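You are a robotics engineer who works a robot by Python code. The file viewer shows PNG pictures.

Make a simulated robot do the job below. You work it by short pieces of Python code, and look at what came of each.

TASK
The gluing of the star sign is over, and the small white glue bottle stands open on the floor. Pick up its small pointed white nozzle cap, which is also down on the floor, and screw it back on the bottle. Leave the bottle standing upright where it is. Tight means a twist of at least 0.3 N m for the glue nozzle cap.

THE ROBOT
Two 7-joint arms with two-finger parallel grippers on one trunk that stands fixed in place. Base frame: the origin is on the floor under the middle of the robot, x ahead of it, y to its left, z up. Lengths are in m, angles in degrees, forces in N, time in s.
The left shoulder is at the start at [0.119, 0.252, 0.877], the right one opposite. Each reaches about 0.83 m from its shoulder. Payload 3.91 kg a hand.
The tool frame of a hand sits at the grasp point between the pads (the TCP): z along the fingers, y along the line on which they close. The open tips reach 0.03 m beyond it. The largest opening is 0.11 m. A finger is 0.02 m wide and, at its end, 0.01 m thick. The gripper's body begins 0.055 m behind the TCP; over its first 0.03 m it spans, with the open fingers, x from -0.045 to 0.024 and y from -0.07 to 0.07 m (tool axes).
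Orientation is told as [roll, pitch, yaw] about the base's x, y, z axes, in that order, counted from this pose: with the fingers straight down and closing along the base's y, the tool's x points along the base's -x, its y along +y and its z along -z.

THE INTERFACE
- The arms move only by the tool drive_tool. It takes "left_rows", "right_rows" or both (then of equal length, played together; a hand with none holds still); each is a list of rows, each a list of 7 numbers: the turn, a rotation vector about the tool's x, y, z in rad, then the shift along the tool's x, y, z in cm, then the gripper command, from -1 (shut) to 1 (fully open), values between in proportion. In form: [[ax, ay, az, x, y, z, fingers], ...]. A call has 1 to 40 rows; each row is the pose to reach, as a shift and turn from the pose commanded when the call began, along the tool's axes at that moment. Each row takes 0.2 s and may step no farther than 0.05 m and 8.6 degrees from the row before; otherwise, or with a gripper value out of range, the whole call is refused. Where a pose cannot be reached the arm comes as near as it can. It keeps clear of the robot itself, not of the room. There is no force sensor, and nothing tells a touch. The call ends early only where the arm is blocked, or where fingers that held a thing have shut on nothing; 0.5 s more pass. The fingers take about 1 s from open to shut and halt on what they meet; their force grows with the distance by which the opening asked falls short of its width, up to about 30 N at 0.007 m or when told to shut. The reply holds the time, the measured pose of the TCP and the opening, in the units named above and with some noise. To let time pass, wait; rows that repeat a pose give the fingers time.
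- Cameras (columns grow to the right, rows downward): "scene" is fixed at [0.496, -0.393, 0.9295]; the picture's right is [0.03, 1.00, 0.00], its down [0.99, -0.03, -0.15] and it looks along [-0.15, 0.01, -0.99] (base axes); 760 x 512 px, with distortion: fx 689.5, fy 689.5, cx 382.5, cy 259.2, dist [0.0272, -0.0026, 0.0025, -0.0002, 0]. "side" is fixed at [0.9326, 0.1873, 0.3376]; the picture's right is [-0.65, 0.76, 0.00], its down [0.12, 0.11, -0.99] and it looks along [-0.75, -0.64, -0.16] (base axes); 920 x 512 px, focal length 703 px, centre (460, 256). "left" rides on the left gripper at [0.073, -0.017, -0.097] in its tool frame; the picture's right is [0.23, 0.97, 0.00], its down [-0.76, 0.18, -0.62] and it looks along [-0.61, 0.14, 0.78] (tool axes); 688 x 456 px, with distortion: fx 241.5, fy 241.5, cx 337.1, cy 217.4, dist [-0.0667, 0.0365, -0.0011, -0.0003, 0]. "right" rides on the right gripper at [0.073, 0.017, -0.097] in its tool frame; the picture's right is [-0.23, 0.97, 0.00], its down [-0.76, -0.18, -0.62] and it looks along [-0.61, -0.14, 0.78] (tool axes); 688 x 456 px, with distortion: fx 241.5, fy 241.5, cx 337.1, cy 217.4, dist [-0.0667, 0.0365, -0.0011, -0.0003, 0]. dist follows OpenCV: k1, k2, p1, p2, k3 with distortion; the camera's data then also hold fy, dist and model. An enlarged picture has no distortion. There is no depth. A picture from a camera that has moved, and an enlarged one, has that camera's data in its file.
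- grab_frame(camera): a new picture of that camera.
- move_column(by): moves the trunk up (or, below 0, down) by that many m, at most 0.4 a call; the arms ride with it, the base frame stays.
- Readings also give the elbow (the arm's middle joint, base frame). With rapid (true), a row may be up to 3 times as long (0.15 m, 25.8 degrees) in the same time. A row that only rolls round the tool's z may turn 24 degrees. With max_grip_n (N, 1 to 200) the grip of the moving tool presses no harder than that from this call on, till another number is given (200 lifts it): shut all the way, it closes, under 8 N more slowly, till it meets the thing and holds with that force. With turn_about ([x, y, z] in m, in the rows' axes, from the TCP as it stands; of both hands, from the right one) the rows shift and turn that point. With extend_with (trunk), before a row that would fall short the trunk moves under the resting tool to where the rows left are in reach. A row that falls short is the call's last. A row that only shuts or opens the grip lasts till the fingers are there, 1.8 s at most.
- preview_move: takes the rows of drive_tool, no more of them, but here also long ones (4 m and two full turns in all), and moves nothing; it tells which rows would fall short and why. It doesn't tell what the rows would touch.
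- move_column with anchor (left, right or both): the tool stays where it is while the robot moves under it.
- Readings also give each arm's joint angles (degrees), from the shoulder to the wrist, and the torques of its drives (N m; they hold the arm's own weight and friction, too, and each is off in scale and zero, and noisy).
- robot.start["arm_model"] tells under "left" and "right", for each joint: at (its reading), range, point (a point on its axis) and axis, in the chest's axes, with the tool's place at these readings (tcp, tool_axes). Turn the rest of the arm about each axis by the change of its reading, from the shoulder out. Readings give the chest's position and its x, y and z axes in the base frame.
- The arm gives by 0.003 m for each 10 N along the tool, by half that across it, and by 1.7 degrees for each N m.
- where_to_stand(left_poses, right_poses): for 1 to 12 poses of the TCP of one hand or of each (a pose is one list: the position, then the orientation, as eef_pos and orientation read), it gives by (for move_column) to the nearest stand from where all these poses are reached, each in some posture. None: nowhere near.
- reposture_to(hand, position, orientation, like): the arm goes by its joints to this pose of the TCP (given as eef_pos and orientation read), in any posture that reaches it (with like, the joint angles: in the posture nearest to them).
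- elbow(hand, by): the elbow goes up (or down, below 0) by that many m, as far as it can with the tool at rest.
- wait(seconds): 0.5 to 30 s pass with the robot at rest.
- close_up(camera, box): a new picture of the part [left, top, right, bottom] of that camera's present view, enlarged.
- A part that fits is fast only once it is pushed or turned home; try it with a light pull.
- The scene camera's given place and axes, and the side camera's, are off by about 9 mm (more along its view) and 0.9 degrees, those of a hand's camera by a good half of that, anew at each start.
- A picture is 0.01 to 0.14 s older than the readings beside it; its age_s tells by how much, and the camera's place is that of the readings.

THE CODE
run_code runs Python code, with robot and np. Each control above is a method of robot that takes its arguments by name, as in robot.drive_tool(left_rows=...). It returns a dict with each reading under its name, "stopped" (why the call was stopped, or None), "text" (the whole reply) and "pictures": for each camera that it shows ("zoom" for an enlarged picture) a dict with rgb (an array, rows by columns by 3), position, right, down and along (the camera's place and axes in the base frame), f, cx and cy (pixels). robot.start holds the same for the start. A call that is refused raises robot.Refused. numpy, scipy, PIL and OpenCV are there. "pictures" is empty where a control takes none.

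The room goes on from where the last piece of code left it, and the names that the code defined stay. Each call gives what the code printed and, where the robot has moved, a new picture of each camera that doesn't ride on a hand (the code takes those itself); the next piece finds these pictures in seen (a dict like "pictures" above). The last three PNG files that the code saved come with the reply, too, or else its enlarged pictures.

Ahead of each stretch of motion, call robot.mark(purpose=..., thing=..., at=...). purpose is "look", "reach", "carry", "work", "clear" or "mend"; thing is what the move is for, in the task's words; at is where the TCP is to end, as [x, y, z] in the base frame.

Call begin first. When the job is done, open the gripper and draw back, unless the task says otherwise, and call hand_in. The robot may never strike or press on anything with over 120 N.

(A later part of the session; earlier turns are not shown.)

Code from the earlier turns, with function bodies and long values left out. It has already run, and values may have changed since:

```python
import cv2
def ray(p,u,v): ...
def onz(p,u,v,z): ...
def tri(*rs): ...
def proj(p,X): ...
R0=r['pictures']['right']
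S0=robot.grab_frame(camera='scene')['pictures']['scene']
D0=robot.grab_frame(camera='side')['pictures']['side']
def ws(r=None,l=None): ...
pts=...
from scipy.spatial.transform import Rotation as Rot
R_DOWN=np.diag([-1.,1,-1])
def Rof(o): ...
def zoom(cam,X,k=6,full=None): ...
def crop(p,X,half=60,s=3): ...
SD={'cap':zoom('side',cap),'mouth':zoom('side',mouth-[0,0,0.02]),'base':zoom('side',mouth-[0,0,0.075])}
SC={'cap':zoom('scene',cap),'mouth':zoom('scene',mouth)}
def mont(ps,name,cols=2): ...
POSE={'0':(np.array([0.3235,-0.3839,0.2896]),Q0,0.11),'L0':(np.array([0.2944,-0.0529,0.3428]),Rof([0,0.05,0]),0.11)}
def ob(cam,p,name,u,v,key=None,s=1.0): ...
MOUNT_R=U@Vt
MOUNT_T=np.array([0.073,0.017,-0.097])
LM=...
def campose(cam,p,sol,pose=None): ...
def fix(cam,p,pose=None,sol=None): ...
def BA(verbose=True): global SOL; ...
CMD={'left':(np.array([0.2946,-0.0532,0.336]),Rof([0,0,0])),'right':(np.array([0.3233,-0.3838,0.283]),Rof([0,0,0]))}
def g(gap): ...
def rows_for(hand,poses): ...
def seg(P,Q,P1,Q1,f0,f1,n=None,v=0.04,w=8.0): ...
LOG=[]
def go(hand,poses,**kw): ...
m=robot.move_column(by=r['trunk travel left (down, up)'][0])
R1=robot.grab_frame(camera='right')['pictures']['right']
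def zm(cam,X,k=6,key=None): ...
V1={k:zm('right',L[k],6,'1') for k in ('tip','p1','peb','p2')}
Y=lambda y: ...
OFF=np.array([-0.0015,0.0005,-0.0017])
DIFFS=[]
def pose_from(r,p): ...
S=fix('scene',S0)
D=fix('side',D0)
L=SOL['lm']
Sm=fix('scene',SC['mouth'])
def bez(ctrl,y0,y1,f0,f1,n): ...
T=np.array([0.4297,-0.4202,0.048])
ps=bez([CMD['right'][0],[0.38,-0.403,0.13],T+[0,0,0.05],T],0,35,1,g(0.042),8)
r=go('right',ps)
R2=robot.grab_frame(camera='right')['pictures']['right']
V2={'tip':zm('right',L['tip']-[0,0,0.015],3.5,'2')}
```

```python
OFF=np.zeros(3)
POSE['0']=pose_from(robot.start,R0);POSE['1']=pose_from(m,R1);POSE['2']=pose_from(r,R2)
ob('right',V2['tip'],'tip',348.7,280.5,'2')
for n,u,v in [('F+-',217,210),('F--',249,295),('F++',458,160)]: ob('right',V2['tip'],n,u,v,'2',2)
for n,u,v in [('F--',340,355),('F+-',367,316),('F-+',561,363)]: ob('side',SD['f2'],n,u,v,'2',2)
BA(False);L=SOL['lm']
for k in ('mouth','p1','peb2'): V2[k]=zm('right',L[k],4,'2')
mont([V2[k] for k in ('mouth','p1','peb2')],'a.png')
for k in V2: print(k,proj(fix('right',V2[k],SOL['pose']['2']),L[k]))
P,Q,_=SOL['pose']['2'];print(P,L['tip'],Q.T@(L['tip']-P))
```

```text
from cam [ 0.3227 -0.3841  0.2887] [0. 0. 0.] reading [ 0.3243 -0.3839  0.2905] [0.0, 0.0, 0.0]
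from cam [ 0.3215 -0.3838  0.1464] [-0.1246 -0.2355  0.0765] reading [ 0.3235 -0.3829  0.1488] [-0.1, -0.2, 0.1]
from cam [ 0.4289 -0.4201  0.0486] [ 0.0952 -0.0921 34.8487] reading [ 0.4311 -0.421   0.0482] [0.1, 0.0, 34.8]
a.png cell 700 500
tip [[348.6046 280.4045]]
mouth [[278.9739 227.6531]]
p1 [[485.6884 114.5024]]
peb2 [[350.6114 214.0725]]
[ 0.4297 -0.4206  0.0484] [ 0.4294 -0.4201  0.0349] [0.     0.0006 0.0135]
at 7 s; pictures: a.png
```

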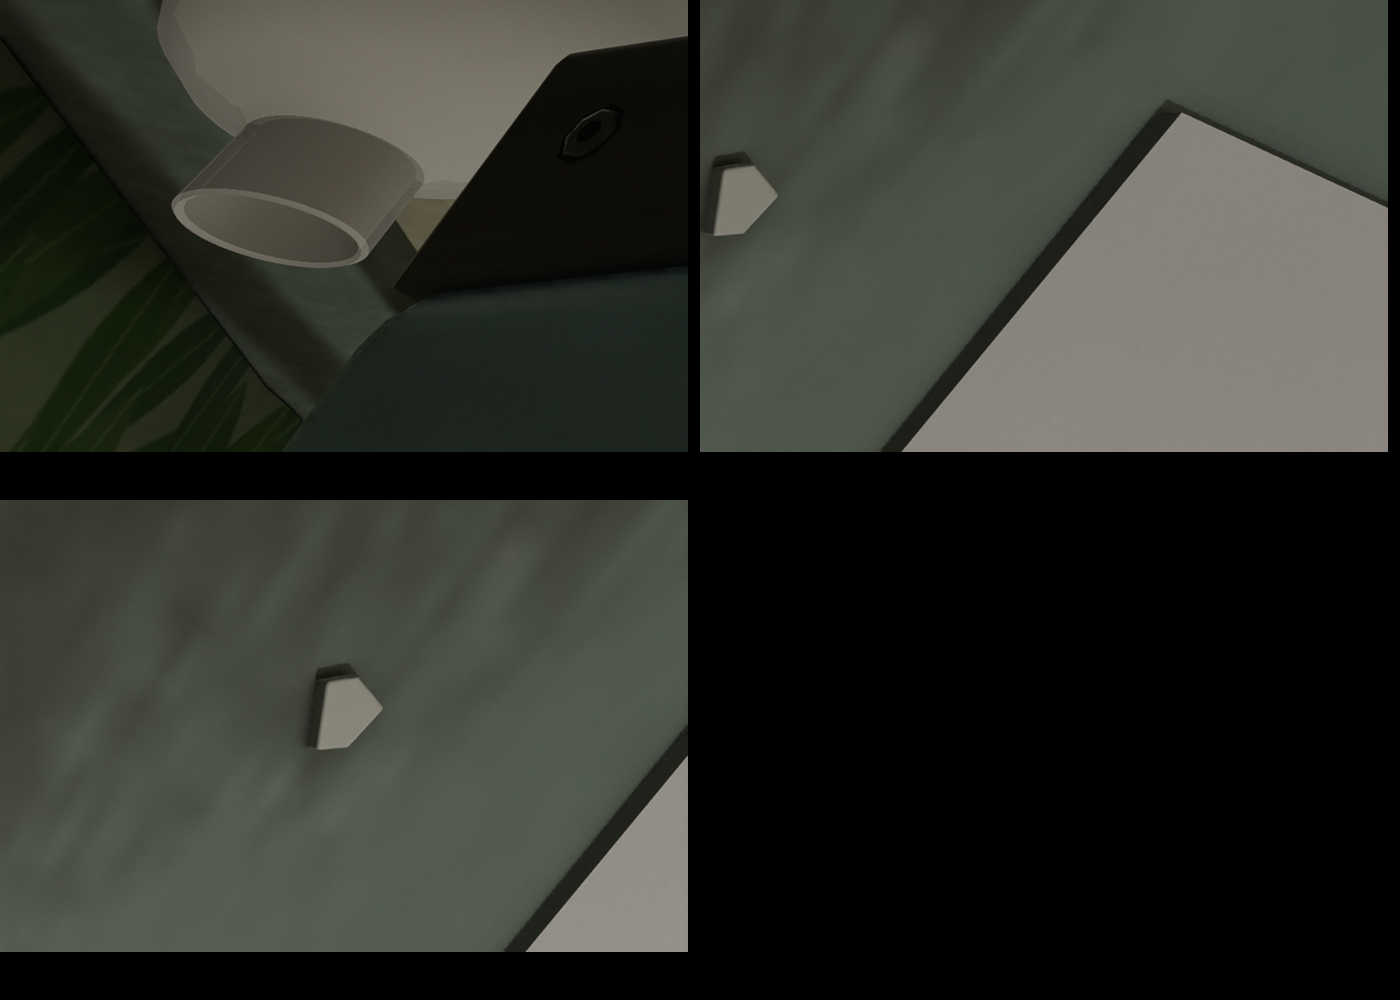

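```python
ob('right',V2['mouth'],'mouth',272.5,226.5,'2',1.5);ob('right',V2['p1'],'p1',481.5,113,'2',1.5);ob('right',V2['peb2'],'peb2',347,212,'2',3)
BA();L=SOL['lm']
P,Q,_=SOL['pose']['2'];print(P,L['tip'],Q.T@(L['tip']-P))
def circ(c,rad,n=72,Q=np.eye(3)):
    a=np.linspace(0,2*np.pi,n,endpoint=False);return np.array(c)+rad*np.stack([np.cos(a),np.sin(a),0*a],1)@Q.T
def over(p,curves,s=2,box=None,gain=1.5):
    im=np.clip(p['rgb']*gain,0,255).astype(np.uint8);im=cv2.resize(im,None,fx=s,fy=s,interpolation=cv2.INTER_CUBIC)
    cols=[(255,0,0),(0,255,0),(0,128,255),(255,255,0),(255,0,255)]
    for i,c in enumerate(curves):
        for u,v in proj(p,c): cv2.circle(im,(int(u*s),int(v*s)),1,cols[i%5],-1)
    if box: im=im[box[1]*s:box[3]*s,box[0]*s:box[2]*s]
    return {'rgb':im}
c=L['tip']*[1,1,0]
cur=[circ(c,0.0114,36),circ(c+[0,0,0.0100],0.0114,36),circ(L['tip'],0.002,12)]
mont([over(fix('side',SD['f2']),cur,3,[340,230,600,480]),over(fix('right',V2['tip'],SOL['pose']['2']),cur,3,[220,80,480,330])],'a.png')
```

```text
cost 18.834176769224666 n 50
{'scene': array([-0.006 , -0.0077, -0.0135, -0.0019,  0.0052,  0.0038]), 'side': array([ 0.0006, -0.0064, -0.0022, -0.0079,  0.0059, -0.0017]), 'right': array([ 0.003 ,  0.0018, -0.005 , -0.0002,  0.0043, -0.0092])}
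{'tip': array([ 0.4294, -0.4201,  0.0349]), 'mouth': array([ 0.4945, -0.5128,  0.1017]), 'p1': array([ 0.3037, -0.3134,  0.0027]), 'p2': array([ 0.4575, -0.2964,  0.0027]), 'p3': array([ 0.4641, -0.2812,  0.0027]), 'peb': array([ 0.4857, -0.3464,  0.0028]), 'peb2': array([ 0.3319, -0.3581,  0.0029])}
{'0': array([-0.    ,  0.0001, -0.0001, -0.0003,  0.    , -0.0002]), 'L0': array([ 0.0001, -0.0002, -0.0003,  0.    , -0.    , -0.    ]), '1': array([ 0.0002,  0.    ,  0.0008, -0.    , -0.0003,  0.0002]), '2': array([-0.0002,  0.0001,  0.    ,  0.0002,  0.0005,  0.0001])}
[0.0097 0.0007 0.0296]
right F-+ 0 [-0.432  -1.8337]
[ 0.4298 -0.4204  0.0484] [ 0.4294 -0.4201  0.0349] [0.0002 0.0005 0.0135]
a.png cell 800 800
at 7 s; pictures: a.png
```

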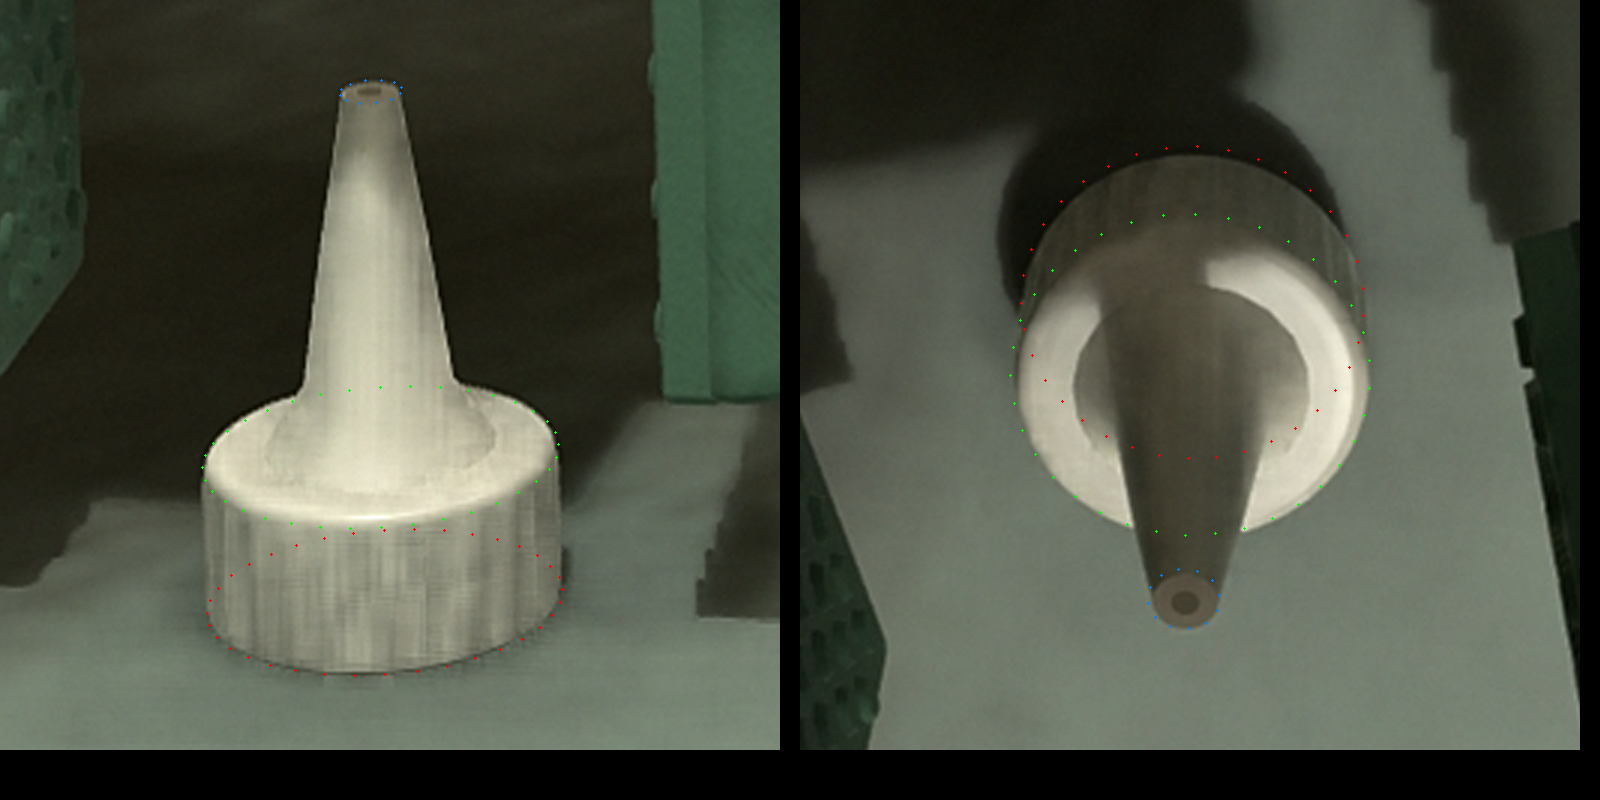

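```python
Pc,Qc=CMD['right']
T=Pc+Qc@[0.0002,0.0005,0.0164]
robot.mark(purpose='reach',thing='glue nozzle cap',at=T.tolist())
r=go('right',seg(Pc,Qc,T,Qc,g(0.042),g(0.034),2)+[(T,Qc,-1)])
R3=robot.grab_frame(camera='right')['pictures']['right'];POSE['3']=pose_from(r,R3)
V3={'tip':zm('right',L['tip']-[0,0,0.015],4,'3')};SD['f3']=zm('side',L['tip'])
mont([over(V3['tip'],[],1),over(SD['f3'],[],1)],'a.png')
```

```text
time: 7.9
right_eef_pos: [0.4301, -0.4207, 0.0318]
right_orientation: [0.2, 0.1, 35.2]
right_finger_gap: 0.0221
right_joint angles: [53.9, 24.8, -19.6, 45.9, 34.7, -49.3, -40.9]
right_joint torques: [8.02, 6.75, 2.56, 3.53, -0.09, -0.09, 0.01]
right_elbow: [0.2166, -0.384, 0.4416]
right joints allow a turn about the tool's z of: [270.0, -150.0]
trunk travel left (down, up): [0.0, 0.514]
chest position: [0.1419, -0.0006, 0.7567] 
stopped: None
from cam [ 0.4291 -0.4202  0.0313] [ 0.0807 -0.0101 35.2793] reading [ 0.4301 -0.4207  0.0318] [0.2, 0.1, 35.2]
a.png cell 1000 600
at 8 s; pictures: scene, side, a.png
```

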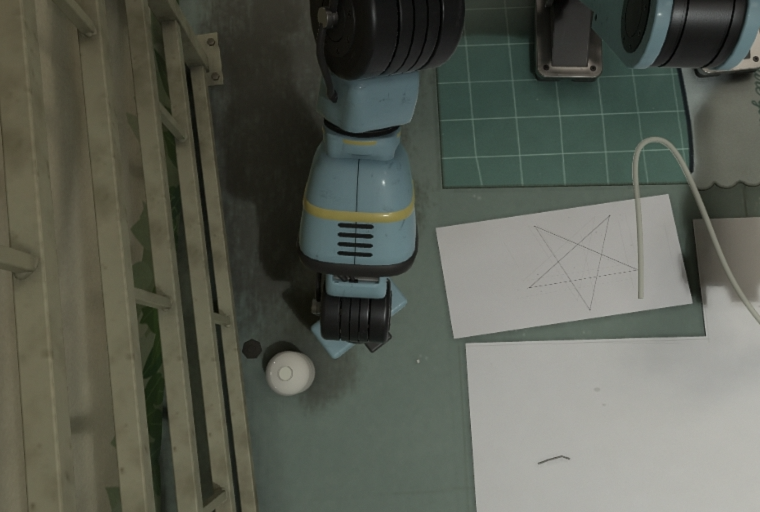

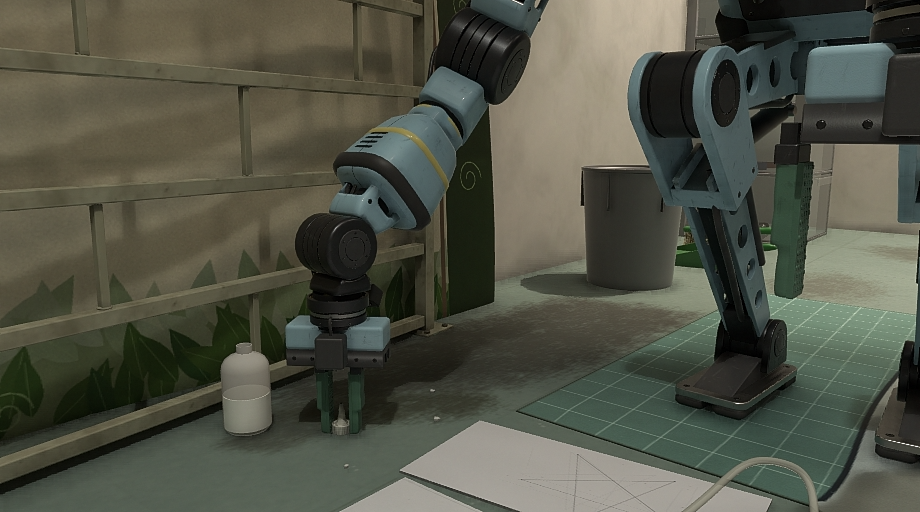

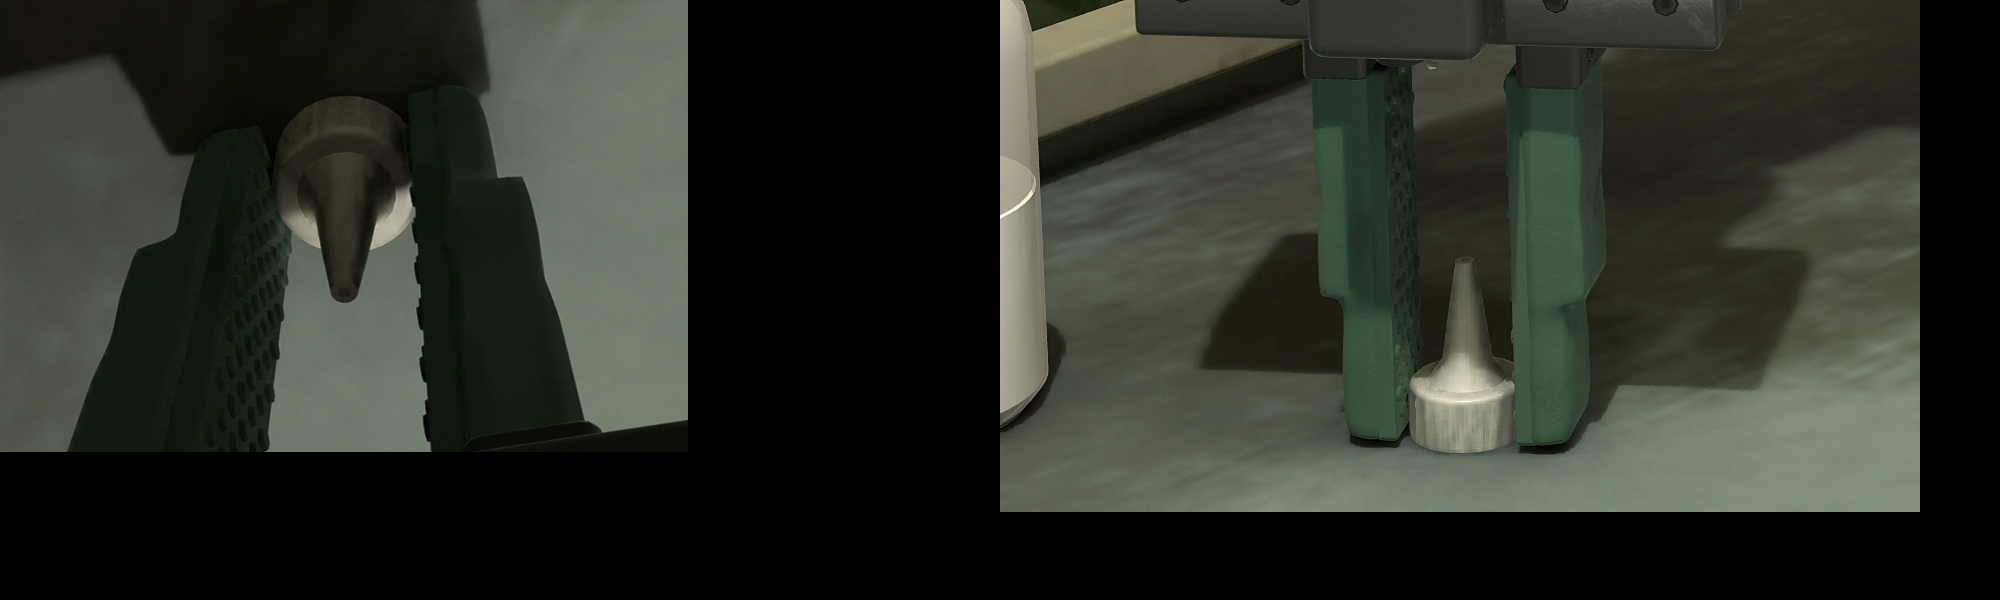

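```python
Pc,Qc=CMD['right'];M=L['mouth'].copy()
T=np.array([M[0],M[1],0.141])
ps=bez([Pc,Pc+[0,0,0.09],[Pc[0]+0.008,Pc[1]-0.012,0.165],[M[0]-0.008,M[1]+0.012,0.156],T],35,35,-1,-1,10)
for p in ps: print(p[0],round(np.linalg.norm((p[0]-M)[:2]),3))
robot.mark(purpose='carry',thing='glue nozzle cap',at=[M[0],M[1],0.128])
r=go('right',ps)
R4=robot.grab_frame(camera='right')['pictures']['right'];POSE['4']=pose_from(r,R4)
V4={'tip':zm('right',M+[0,0,0.015],4,'4')};SD['f4']=zm('side',M+[0,0,0.005])
mont([over(V4['tip'],[],2)],'a.png',1);mont([over(SD['f4'],[],2)],'b.png',1)
```

```text
[ 0.4299 -0.4208  0.0648] 0.112
[ 0.432  -0.424   0.0923] 0.109
[ 0.4362 -0.43    0.1142] 0.101
[ 0.4425 -0.4389  0.1307] 0.09
[ 0.4506 -0.4504  0.1421] 0.076
[ 0.4602 -0.4641  0.1487] 0.06
[ 0.4706 -0.4787  0.1512] 0.042
[ 0.4806 -0.493   0.1502] 0.024
[ 0.4891 -0.5051  0.1465] 0.009
[ 0.4945 -0.5128  0.141 ] 0.0
time: 10.3
right_eef_pos: [0.4942, -0.5129, 0.1391]
right_orientation: [0.2, 0.1, 35.2]
right_finger_gap: 0.0221
right_joint angles: [58.6, 36.4, -15.2, 54.9, 42.7, -64.9, -46.0]
right_joint torques: [10.39, 10.14, 3.65, 3.84, -0.16, 0.02, -0.07]
right_elbow: [0.2352, -0.4422, 0.4802]
right joints allow a turn about the tool's z of: [270.0, -130.0]
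trunk travel left (down, up): [0.0, 0.514]
chest position: [0.1419, -0.0006, 0.7567] 
stopped: None
from cam [ 0.4937 -0.5114  0.1379] [ 0.1773  0.0163 35.296 ] reading [ 0.4942 -0.5129  0.1391] [0.2, 0.1, 35.2]
a.png cell 1400 1000
b.png cell 1900 1100
at 10 s; pictures: scene, side, a.png, b.png
```

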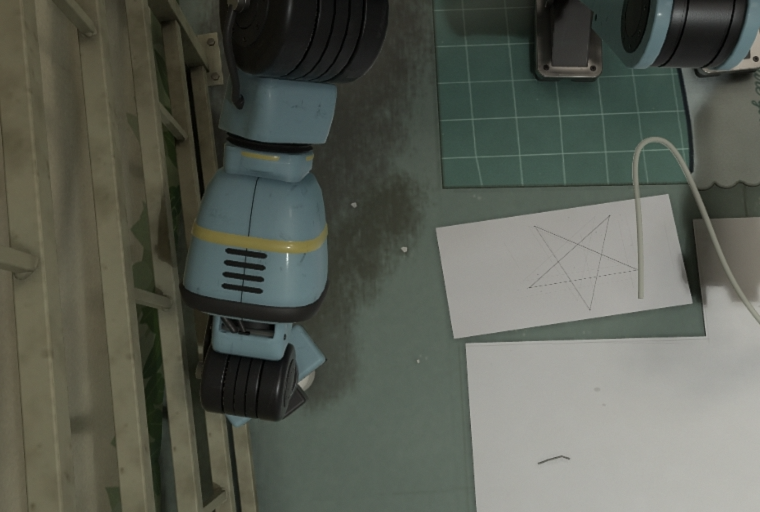

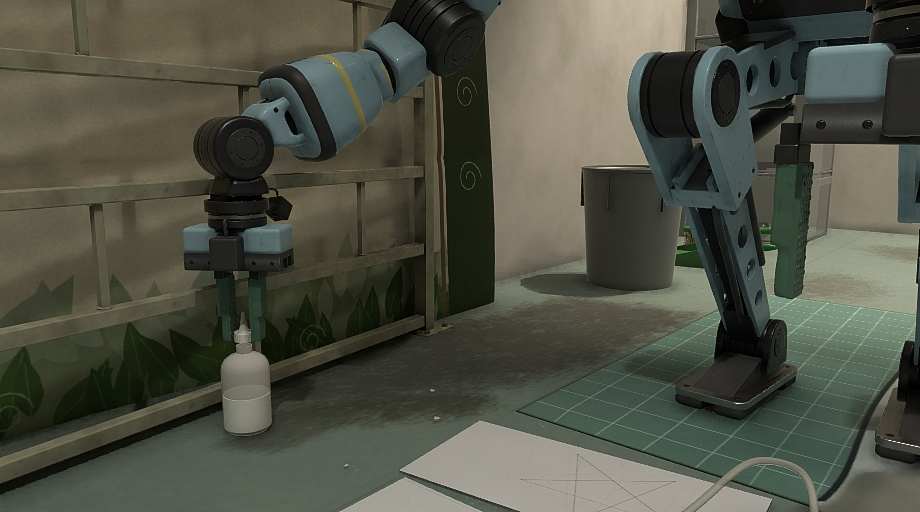

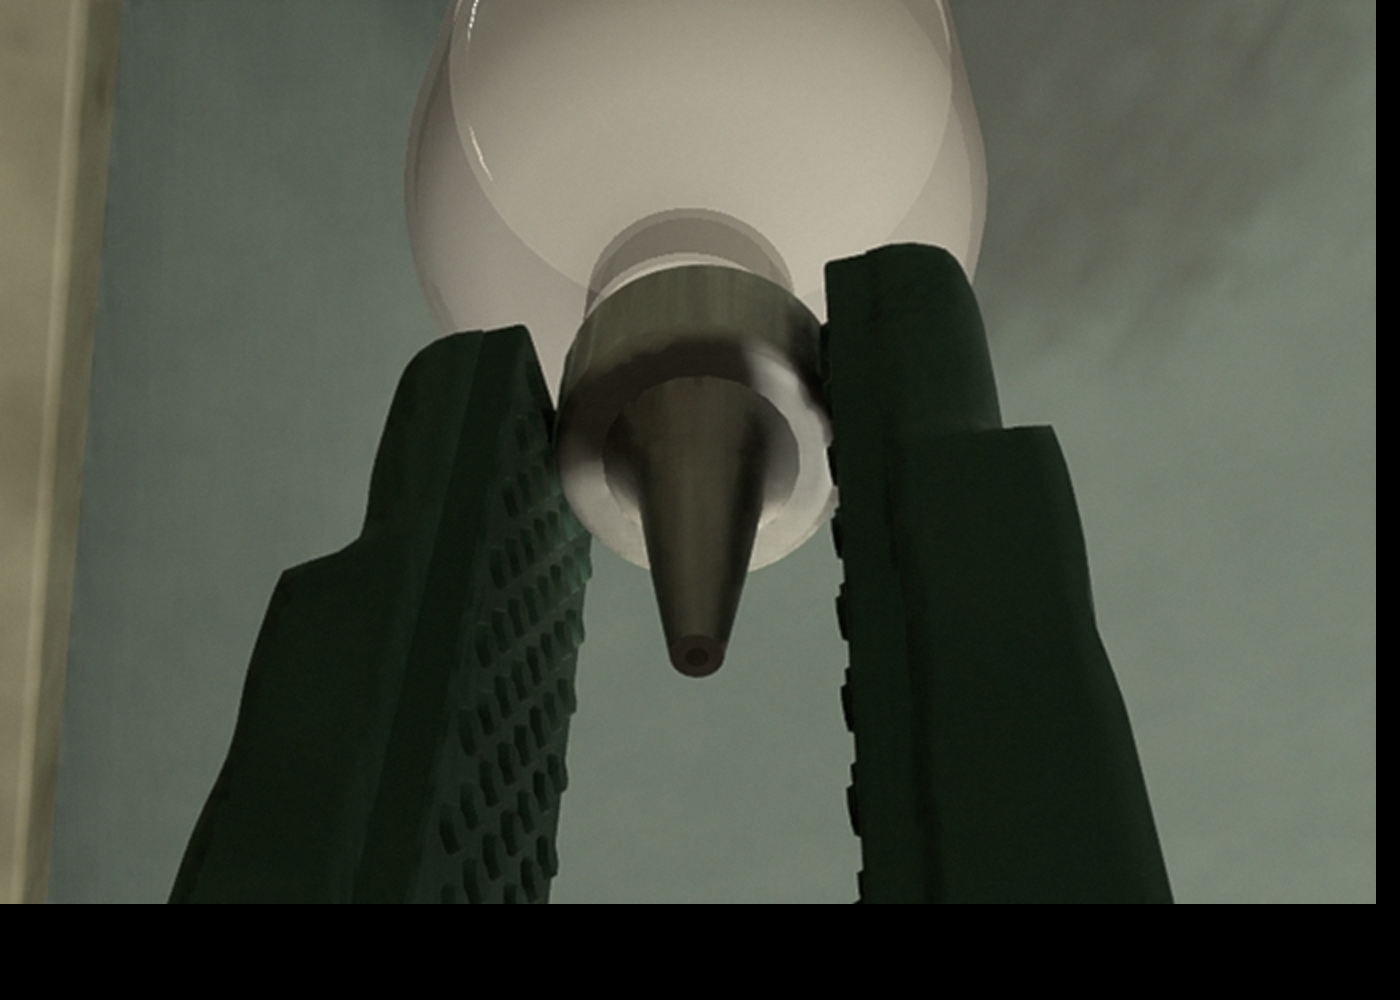

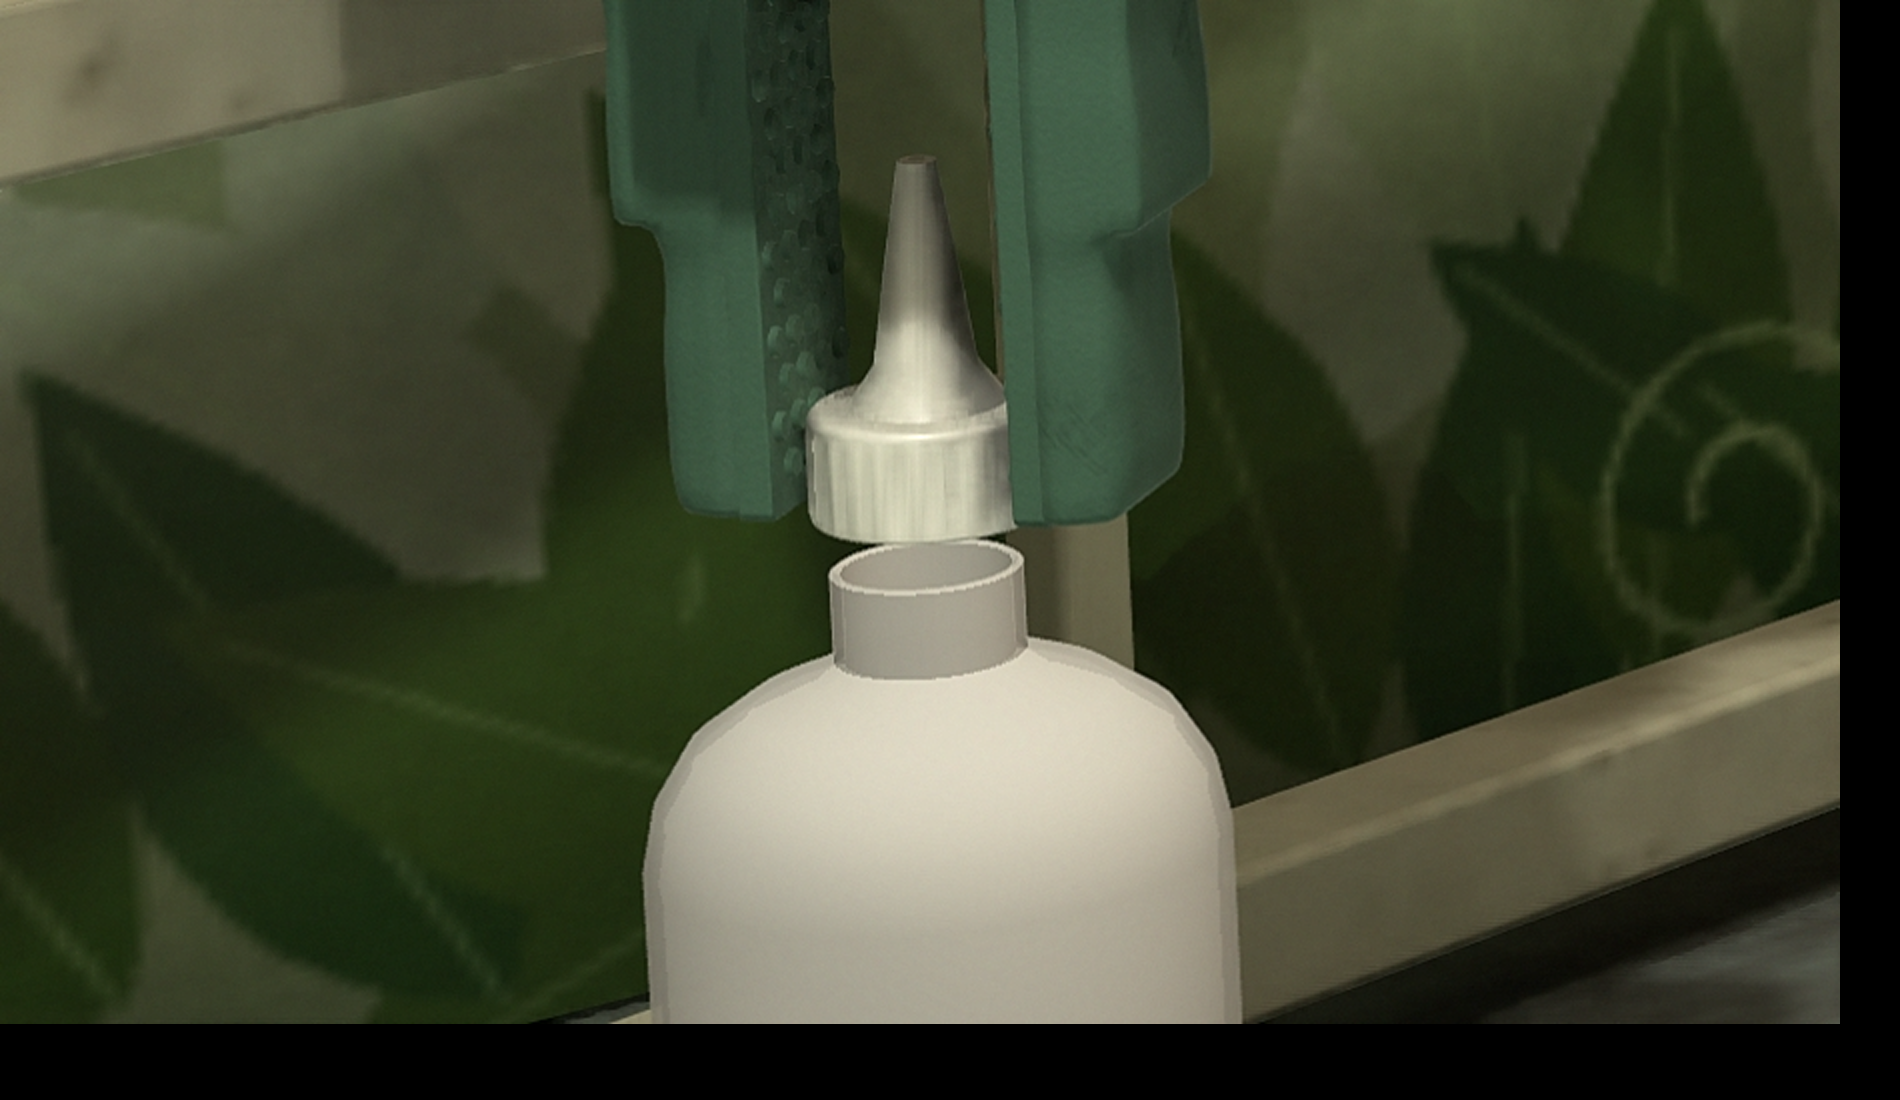

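```python
LM['tip4']=[0.494,-0.5128,0.143]
ob('right',V4['tip'],'tip4',348.5,328.5,'4');ob('side',SD['f4'],'tip4',458,80)
ob('right',V3['tip'],'tip',344.3,292.5,'3',2)
for n,u,v in [('F+-',263,162),('F++',412.5,131)]: ob('right',V4['tip'],n,u,v,'4',2)
for n,u,v in [('F--',387.5,261),('F-+',507.5,262)]: ob('side',SD['f4'],n,u,v,'4',2)
V4['peb']=zm('right',L['peb'],4,'4')
BA();L=SOL['lm'];P,Q,_=SOL['pose']['4'];M=L['mouth']
print('tip in tool',Q.T@(L['tip4']-P),'tip - mouth',L['tip4']-M,'P',P)
t=L['tip4']
cur=[circ(t-[0,0,0.0348],0.0112,36),circ(M,0.00925,36),circ(M-[0,0,0.0084],0.00925,36),circ(M*[1,1,0]+[0,0,0.073],0.028,72)]
mont([over(fix('side',SD['f4']),cur,4,[350,170,570,370],1.2),over(fix('right',V4['tip'],SOL['pose']['4']),cur,3,[190,0,510,260],1.4)],'a.png')
mont([R4,V4['peb']],'b.png');print(proj(fix('right',V4['peb'],SOL['pose']['4']),L['peb']))
```

```text
cost 19.455115829311524 n 57
{'scene': array([-0.0061, -0.0078, -0.0136, -0.0021,  0.0052,  0.0039]), 'side': array([ 0.0005, -0.0064, -0.0023, -0.0079,  0.006 , -0.0016]), 'right': array([ 0.003 ,  0.0019, -0.005 , -0.0002,  0.0044, -0.009 ])}
{'tip': array([ 0.4295, -0.4201,  0.0349]), 'mouth': array([ 0.4945, -0.5129,  0.1017]), 'p1': array([ 0.3038, -0.3134,  0.0027]), 'p2': array([ 0.4575, -0.2964,  0.0027]), 'p3': array([ 0.4641, -0.2812,  0.0027]), 'peb': array([ 0.4858, -0.3464,  0.0028]), 'peb2': array([ 0.332 , -0.3581,  0.0029]), 'tip4': array([ 0.4939, -0.512 ,  0.1423])}
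{'0': array([-0.    ,  0.0001, -0.0001, -0.0003,  0.    , -0.0002]), 'L0': array([ 0.0001, -0.0002, -0.0003,  0.    , -0.    , -0.    ]), '1': array([ 0.0002,  0.    ,  0.0008, -0.    , -0.0003,  0.0002]), '2': array([-0.0001,  0.0001,  0.    ,  0.0002,  0.0005,  0.0001]), '3': array([-0.0001,  0.0001, -0.0001, -0.    , -0.    ,  0.    ]), '4': array([ 0.    , -0.0001,  0.0002,  0.0001,  0.0001,  0.    ])}
[0.0097 0.0007 0.0296]
right F-+ 0 [-0.3992 -1.9209]
tip in tool [-0.0001  0.0002 -0.0036] tip - mouth [-0.0006  0.0009  0.0405] P [ 0.494  -0.5122  0.1387]
a.png cell 1000 800
b.png cell 700 500
[[342.0189 229.5278]]
at 10 s; pictures: a.png, b.png
```

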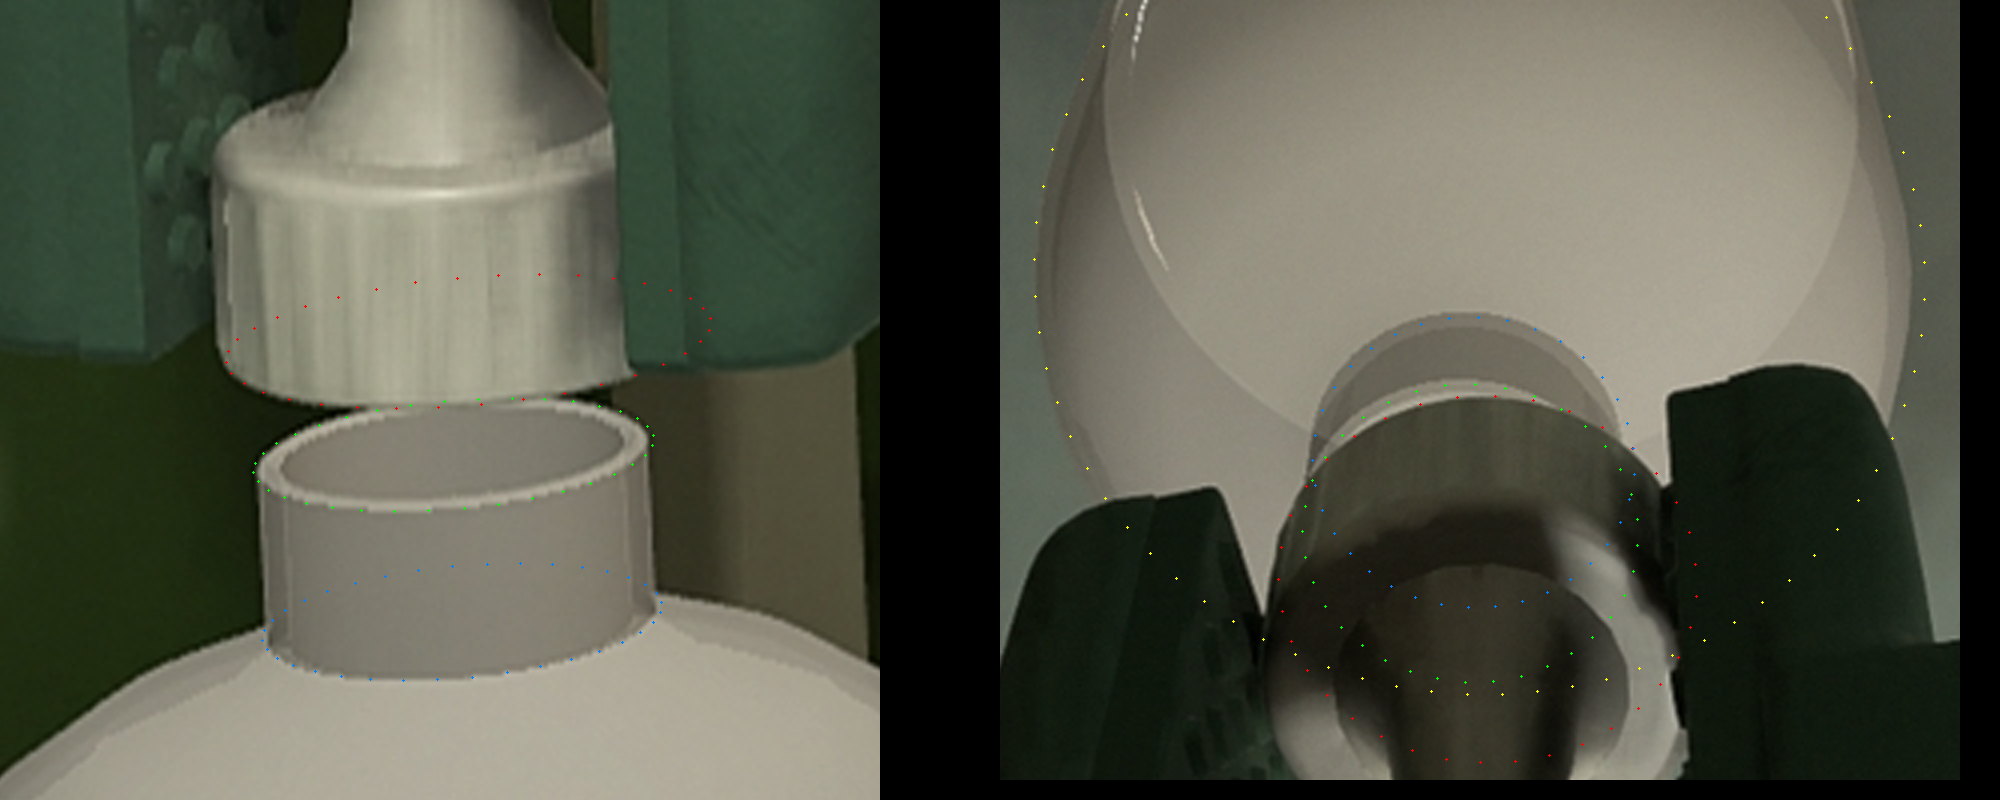

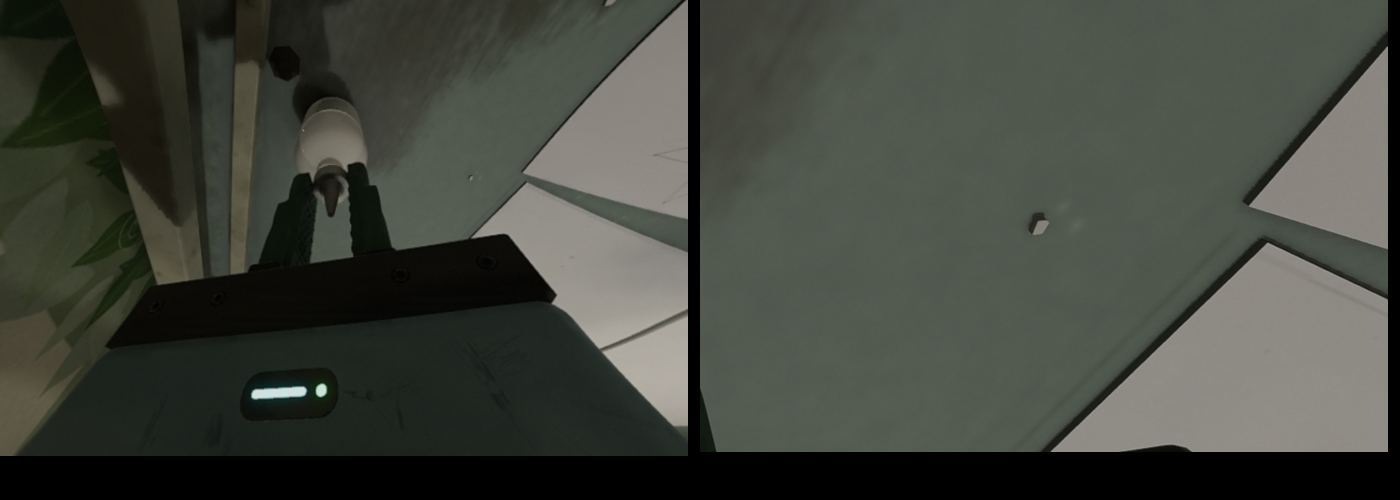

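```python
AM=robot.start['arm_model']['right']
def jac(r):
    q=np.array(r['right_joint angles']);pts_=np.array(AM['point'],float);ax=np.array(AM['axis'],float);tcp=np.array(AM['tcp'],float)
    for i in range(7):
        Rr=Rot.from_rotvec(ax[i]/np.linalg.norm(ax[i])*np.radians(q[i]-AM['at'][i]))
        o=pts_[i].copy()
        if i<6: pts_[i+1:]=Rr.apply(pts_[i+1:]-o)+o;ax[i+1:]=Rr.apply(ax[i+1:])
        tcp=Rr.apply(tcp-o)+o
    C=np.array(r['chest axes']).T;cp=np.array(r['chest position'])
    J=np.vstack([C@np.cross(ax,tcp-pts_).T,C@ax.T])
    return J,cp+C@tcp
BASE=r
def force(r,b=None):
    b=b or BASE;J,p=jac(r);d=np.array(r['right_joint torques'])-np.array(b['right_joint torques'])
    w=1/np.array([.5,.5,.3,.3,.12,.12,.08])
    F=np.linalg.lstsq((J[[0,1,2,5]].T)*w[:,None],d*w,rcond=None)[0]
    print('fk',p,'push by hand Fx,Fy,Fz,Mz',F.round(2),'dtau',d.round(2));return F
force(r)
Pc,Qc=CMD['right']
T1=Pc+[0.0004,-0.0008,-0.003];T=Pc+[0.0004,-0.0008,-0.012]
robot.mark(purpose='carry',thing='glue nozzle cap',at=T.tolist())
r=go('right',[(T1,Qc,-1)]+seg(T1,Qc,T,Qc,-1,-1,3));force(r)
def look(key,r,show=True):
    full=robot.grab_frame(camera='right')['pictures']['right'];POSE_=pose_from(r,full)
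    a=robot.close_up(camera='right',box=[244,100,416,214+20])['pictures']['zoom']
    b=robot.close_up(camera='side',box=[168,305,321,390])['pictures']['zoom']
    c=robot.close_up(camera='side',box=[170,365,323,450])['pictures']['zoom']
    d=robot.close_up(camera='right',box=[274,90,389,166])['pictures']['zoom']
    PIC[key]=dict(full=full,hand=a,top=b,base=c,body=d,pose=POSE_,r=r)
    if show:
        mont([over(b,[],2,[260,0,660,500],1.3),over(a,[],2,[130,0,560,450],1.4)],'a.png')
PIC={}
look('5',r)
```

```text
fk [ 0.495  -0.5134  0.1385] push by hand Fx,Fy,Fz,Mz [0. 0. 0. 0.] dtau [0. 0. 0. 0. 0. 0. 0.]
time: 11.4
right_eef_pos: [0.497, -0.5129, 0.132]
right_orientation: [0.2, 0.2, 35.2]
right_finger_gap: 0.0221
right_joint angles: [60.0, 35.5, -15.6, 52.0, 42.4, -63.8, -47.1]
right_joint torques: [8.24, 8.04, 2.28, 2.89, -0.15, 0.44, 0.02]
right_elbow: [0.2434, -0.4414, 0.479]
right joints allow a turn about the tool's z of: [270.0, -130.0]
trunk travel left (down, up): [0.0, 0.514]
chest position: [0.1415, -0.0002, 0.7568] 
stopped: None
fk [ 0.4971 -0.5138  0.1327] push by hand Fx,Fy,Fz,Mz [ 2.07 -0.27 -9.44 -0.05] dtau [-2.15 -2.1  -1.37 -0.95  0.01  0.42  0.09]
from cam [ 0.4968 -0.5122  0.1321] [ 0.1957  0.2498 35.2506] reading [ 0.497  -0.5129  0.132 ] [0.2, 0.2, 35.2]
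a.png cell 900 1000
at 11 s; pictures: scene, side, a.png
```

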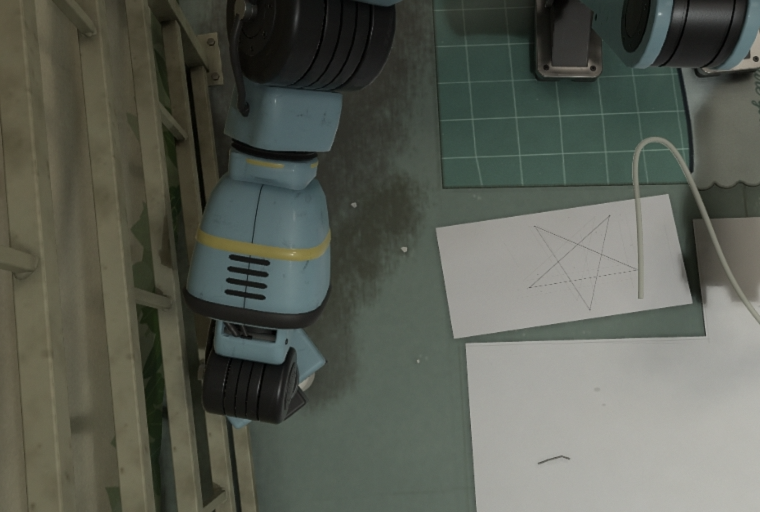

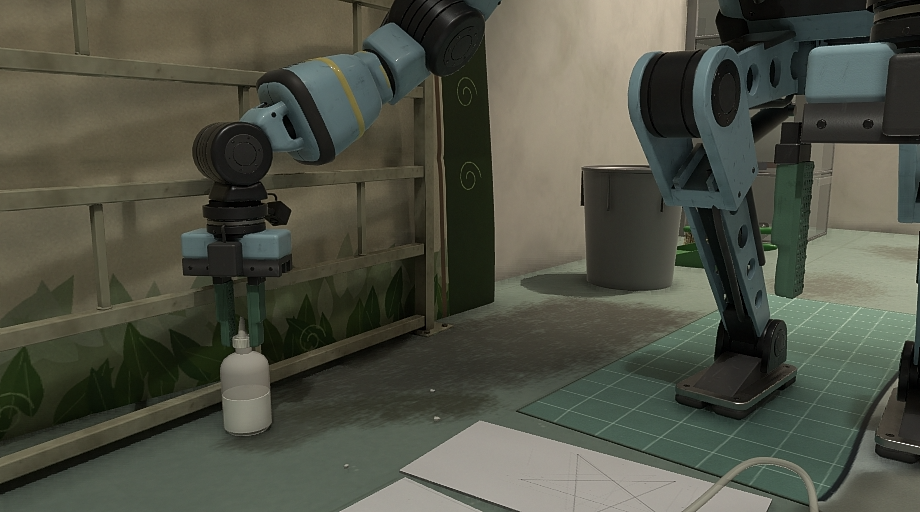

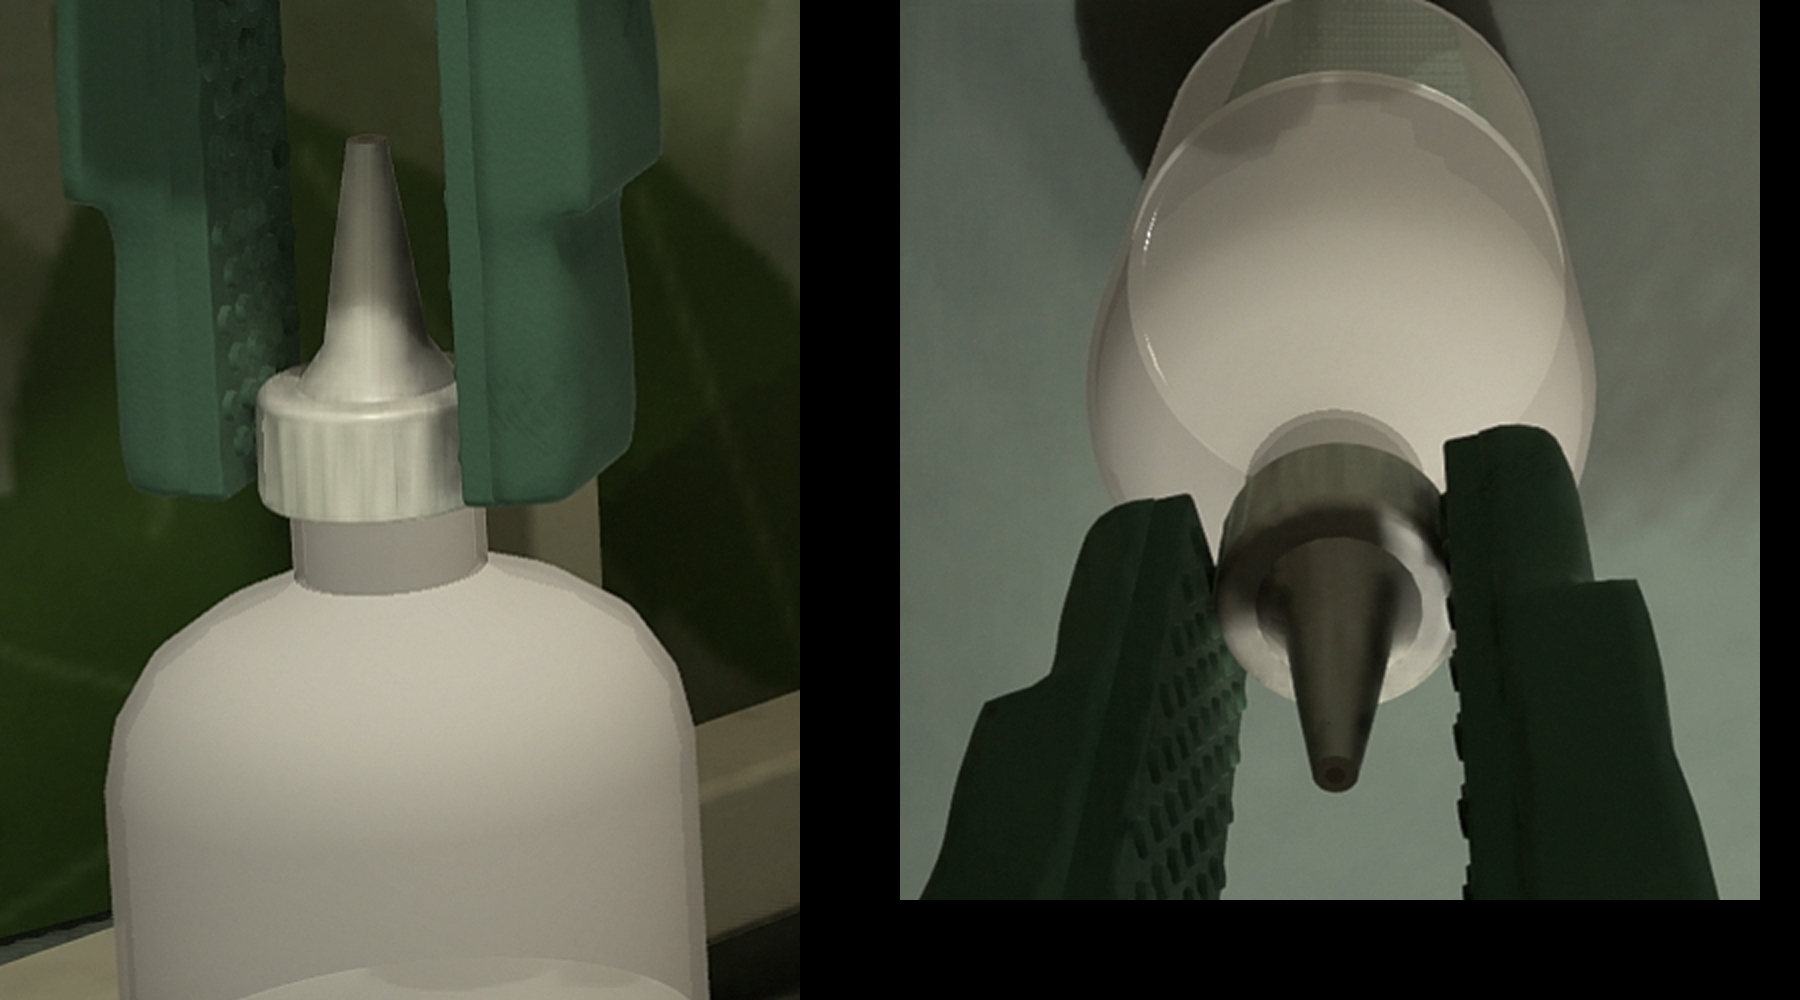

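```python
LM['tip5']=[0.497,-0.5128,0.136];POSE['5']=PIC['5']['pose']
ob('right',PIC['5']['hand'],'tip5',347.5,387,'5');ob('side',PIC['5']['top'],'tip5',443.5,69.5)
for n,u,v in [('peb',341,227),('p2',549,205.5),('p3',567.5,243)]: ob('right',V4['peb'],n,u,v,'4')
V5={'peb':zm('right',L['peb'],4,'5')}
BA(False);L=SOL['lm'];P,Q,_=SOL['pose']['5'];M=L['mouth'];t=L['tip5']
print('tip in tool',Q.T@(t-P),'tip - mouth',t-M,'P',P,'was',L['tip4']-M)
cur=[circ(t-[0,0,0.0348],0.0112,36),circ(M,0.00915,36),circ(M-[0,0,0.0084],0.00915,36),circ(M*[1,1,0]+[0,0,0.073],0.0278,72)]
mont([over(fix('side',PIC['5']['top']),cur,4,[340,130,560,330],1.2),over(fix('right',PIC['5']['hand'],SOL['pose']['5']),cur,3,[190,60,510,320],1.4)],'a.png')
mont([PIC['5']['full'],V5['peb']],'b.png');print(proj(fix('right',V5['peb'],SOL['pose']['5']),[L['peb'],L['p2'],L['p3']]))
for x in LOG[1:]: print(jac(x)[1],x['right_eef_pos'])
```

```text
tip in tool [ 0.0007  0.0004 -0.0045] tip - mouth [0.0015 0.0006 0.0347] P [ 0.4968 -0.5125  0.132 ] was [-0.0003  0.0014  0.0407]
a.png cell 1000 800
b.png cell 700 500
[[340.2538 226.4744]
 [553.8458 204.6404]
 [572.7386 242.2603]]
[ 0.431  -0.4203  0.048 ] [0.4311, -0.421, 0.0482]
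[ 0.4307 -0.4206  0.031 ] [0.4301, -0.4207, 0.0318]
[ 0.495  -0.5134  0.1385] [0.4942, -0.5129, 0.1391]
[ 0.4971 -0.5138  0.1327] [0.497, -0.5129, 0.132]
at 11 s; pictures: a.png, b.png
```

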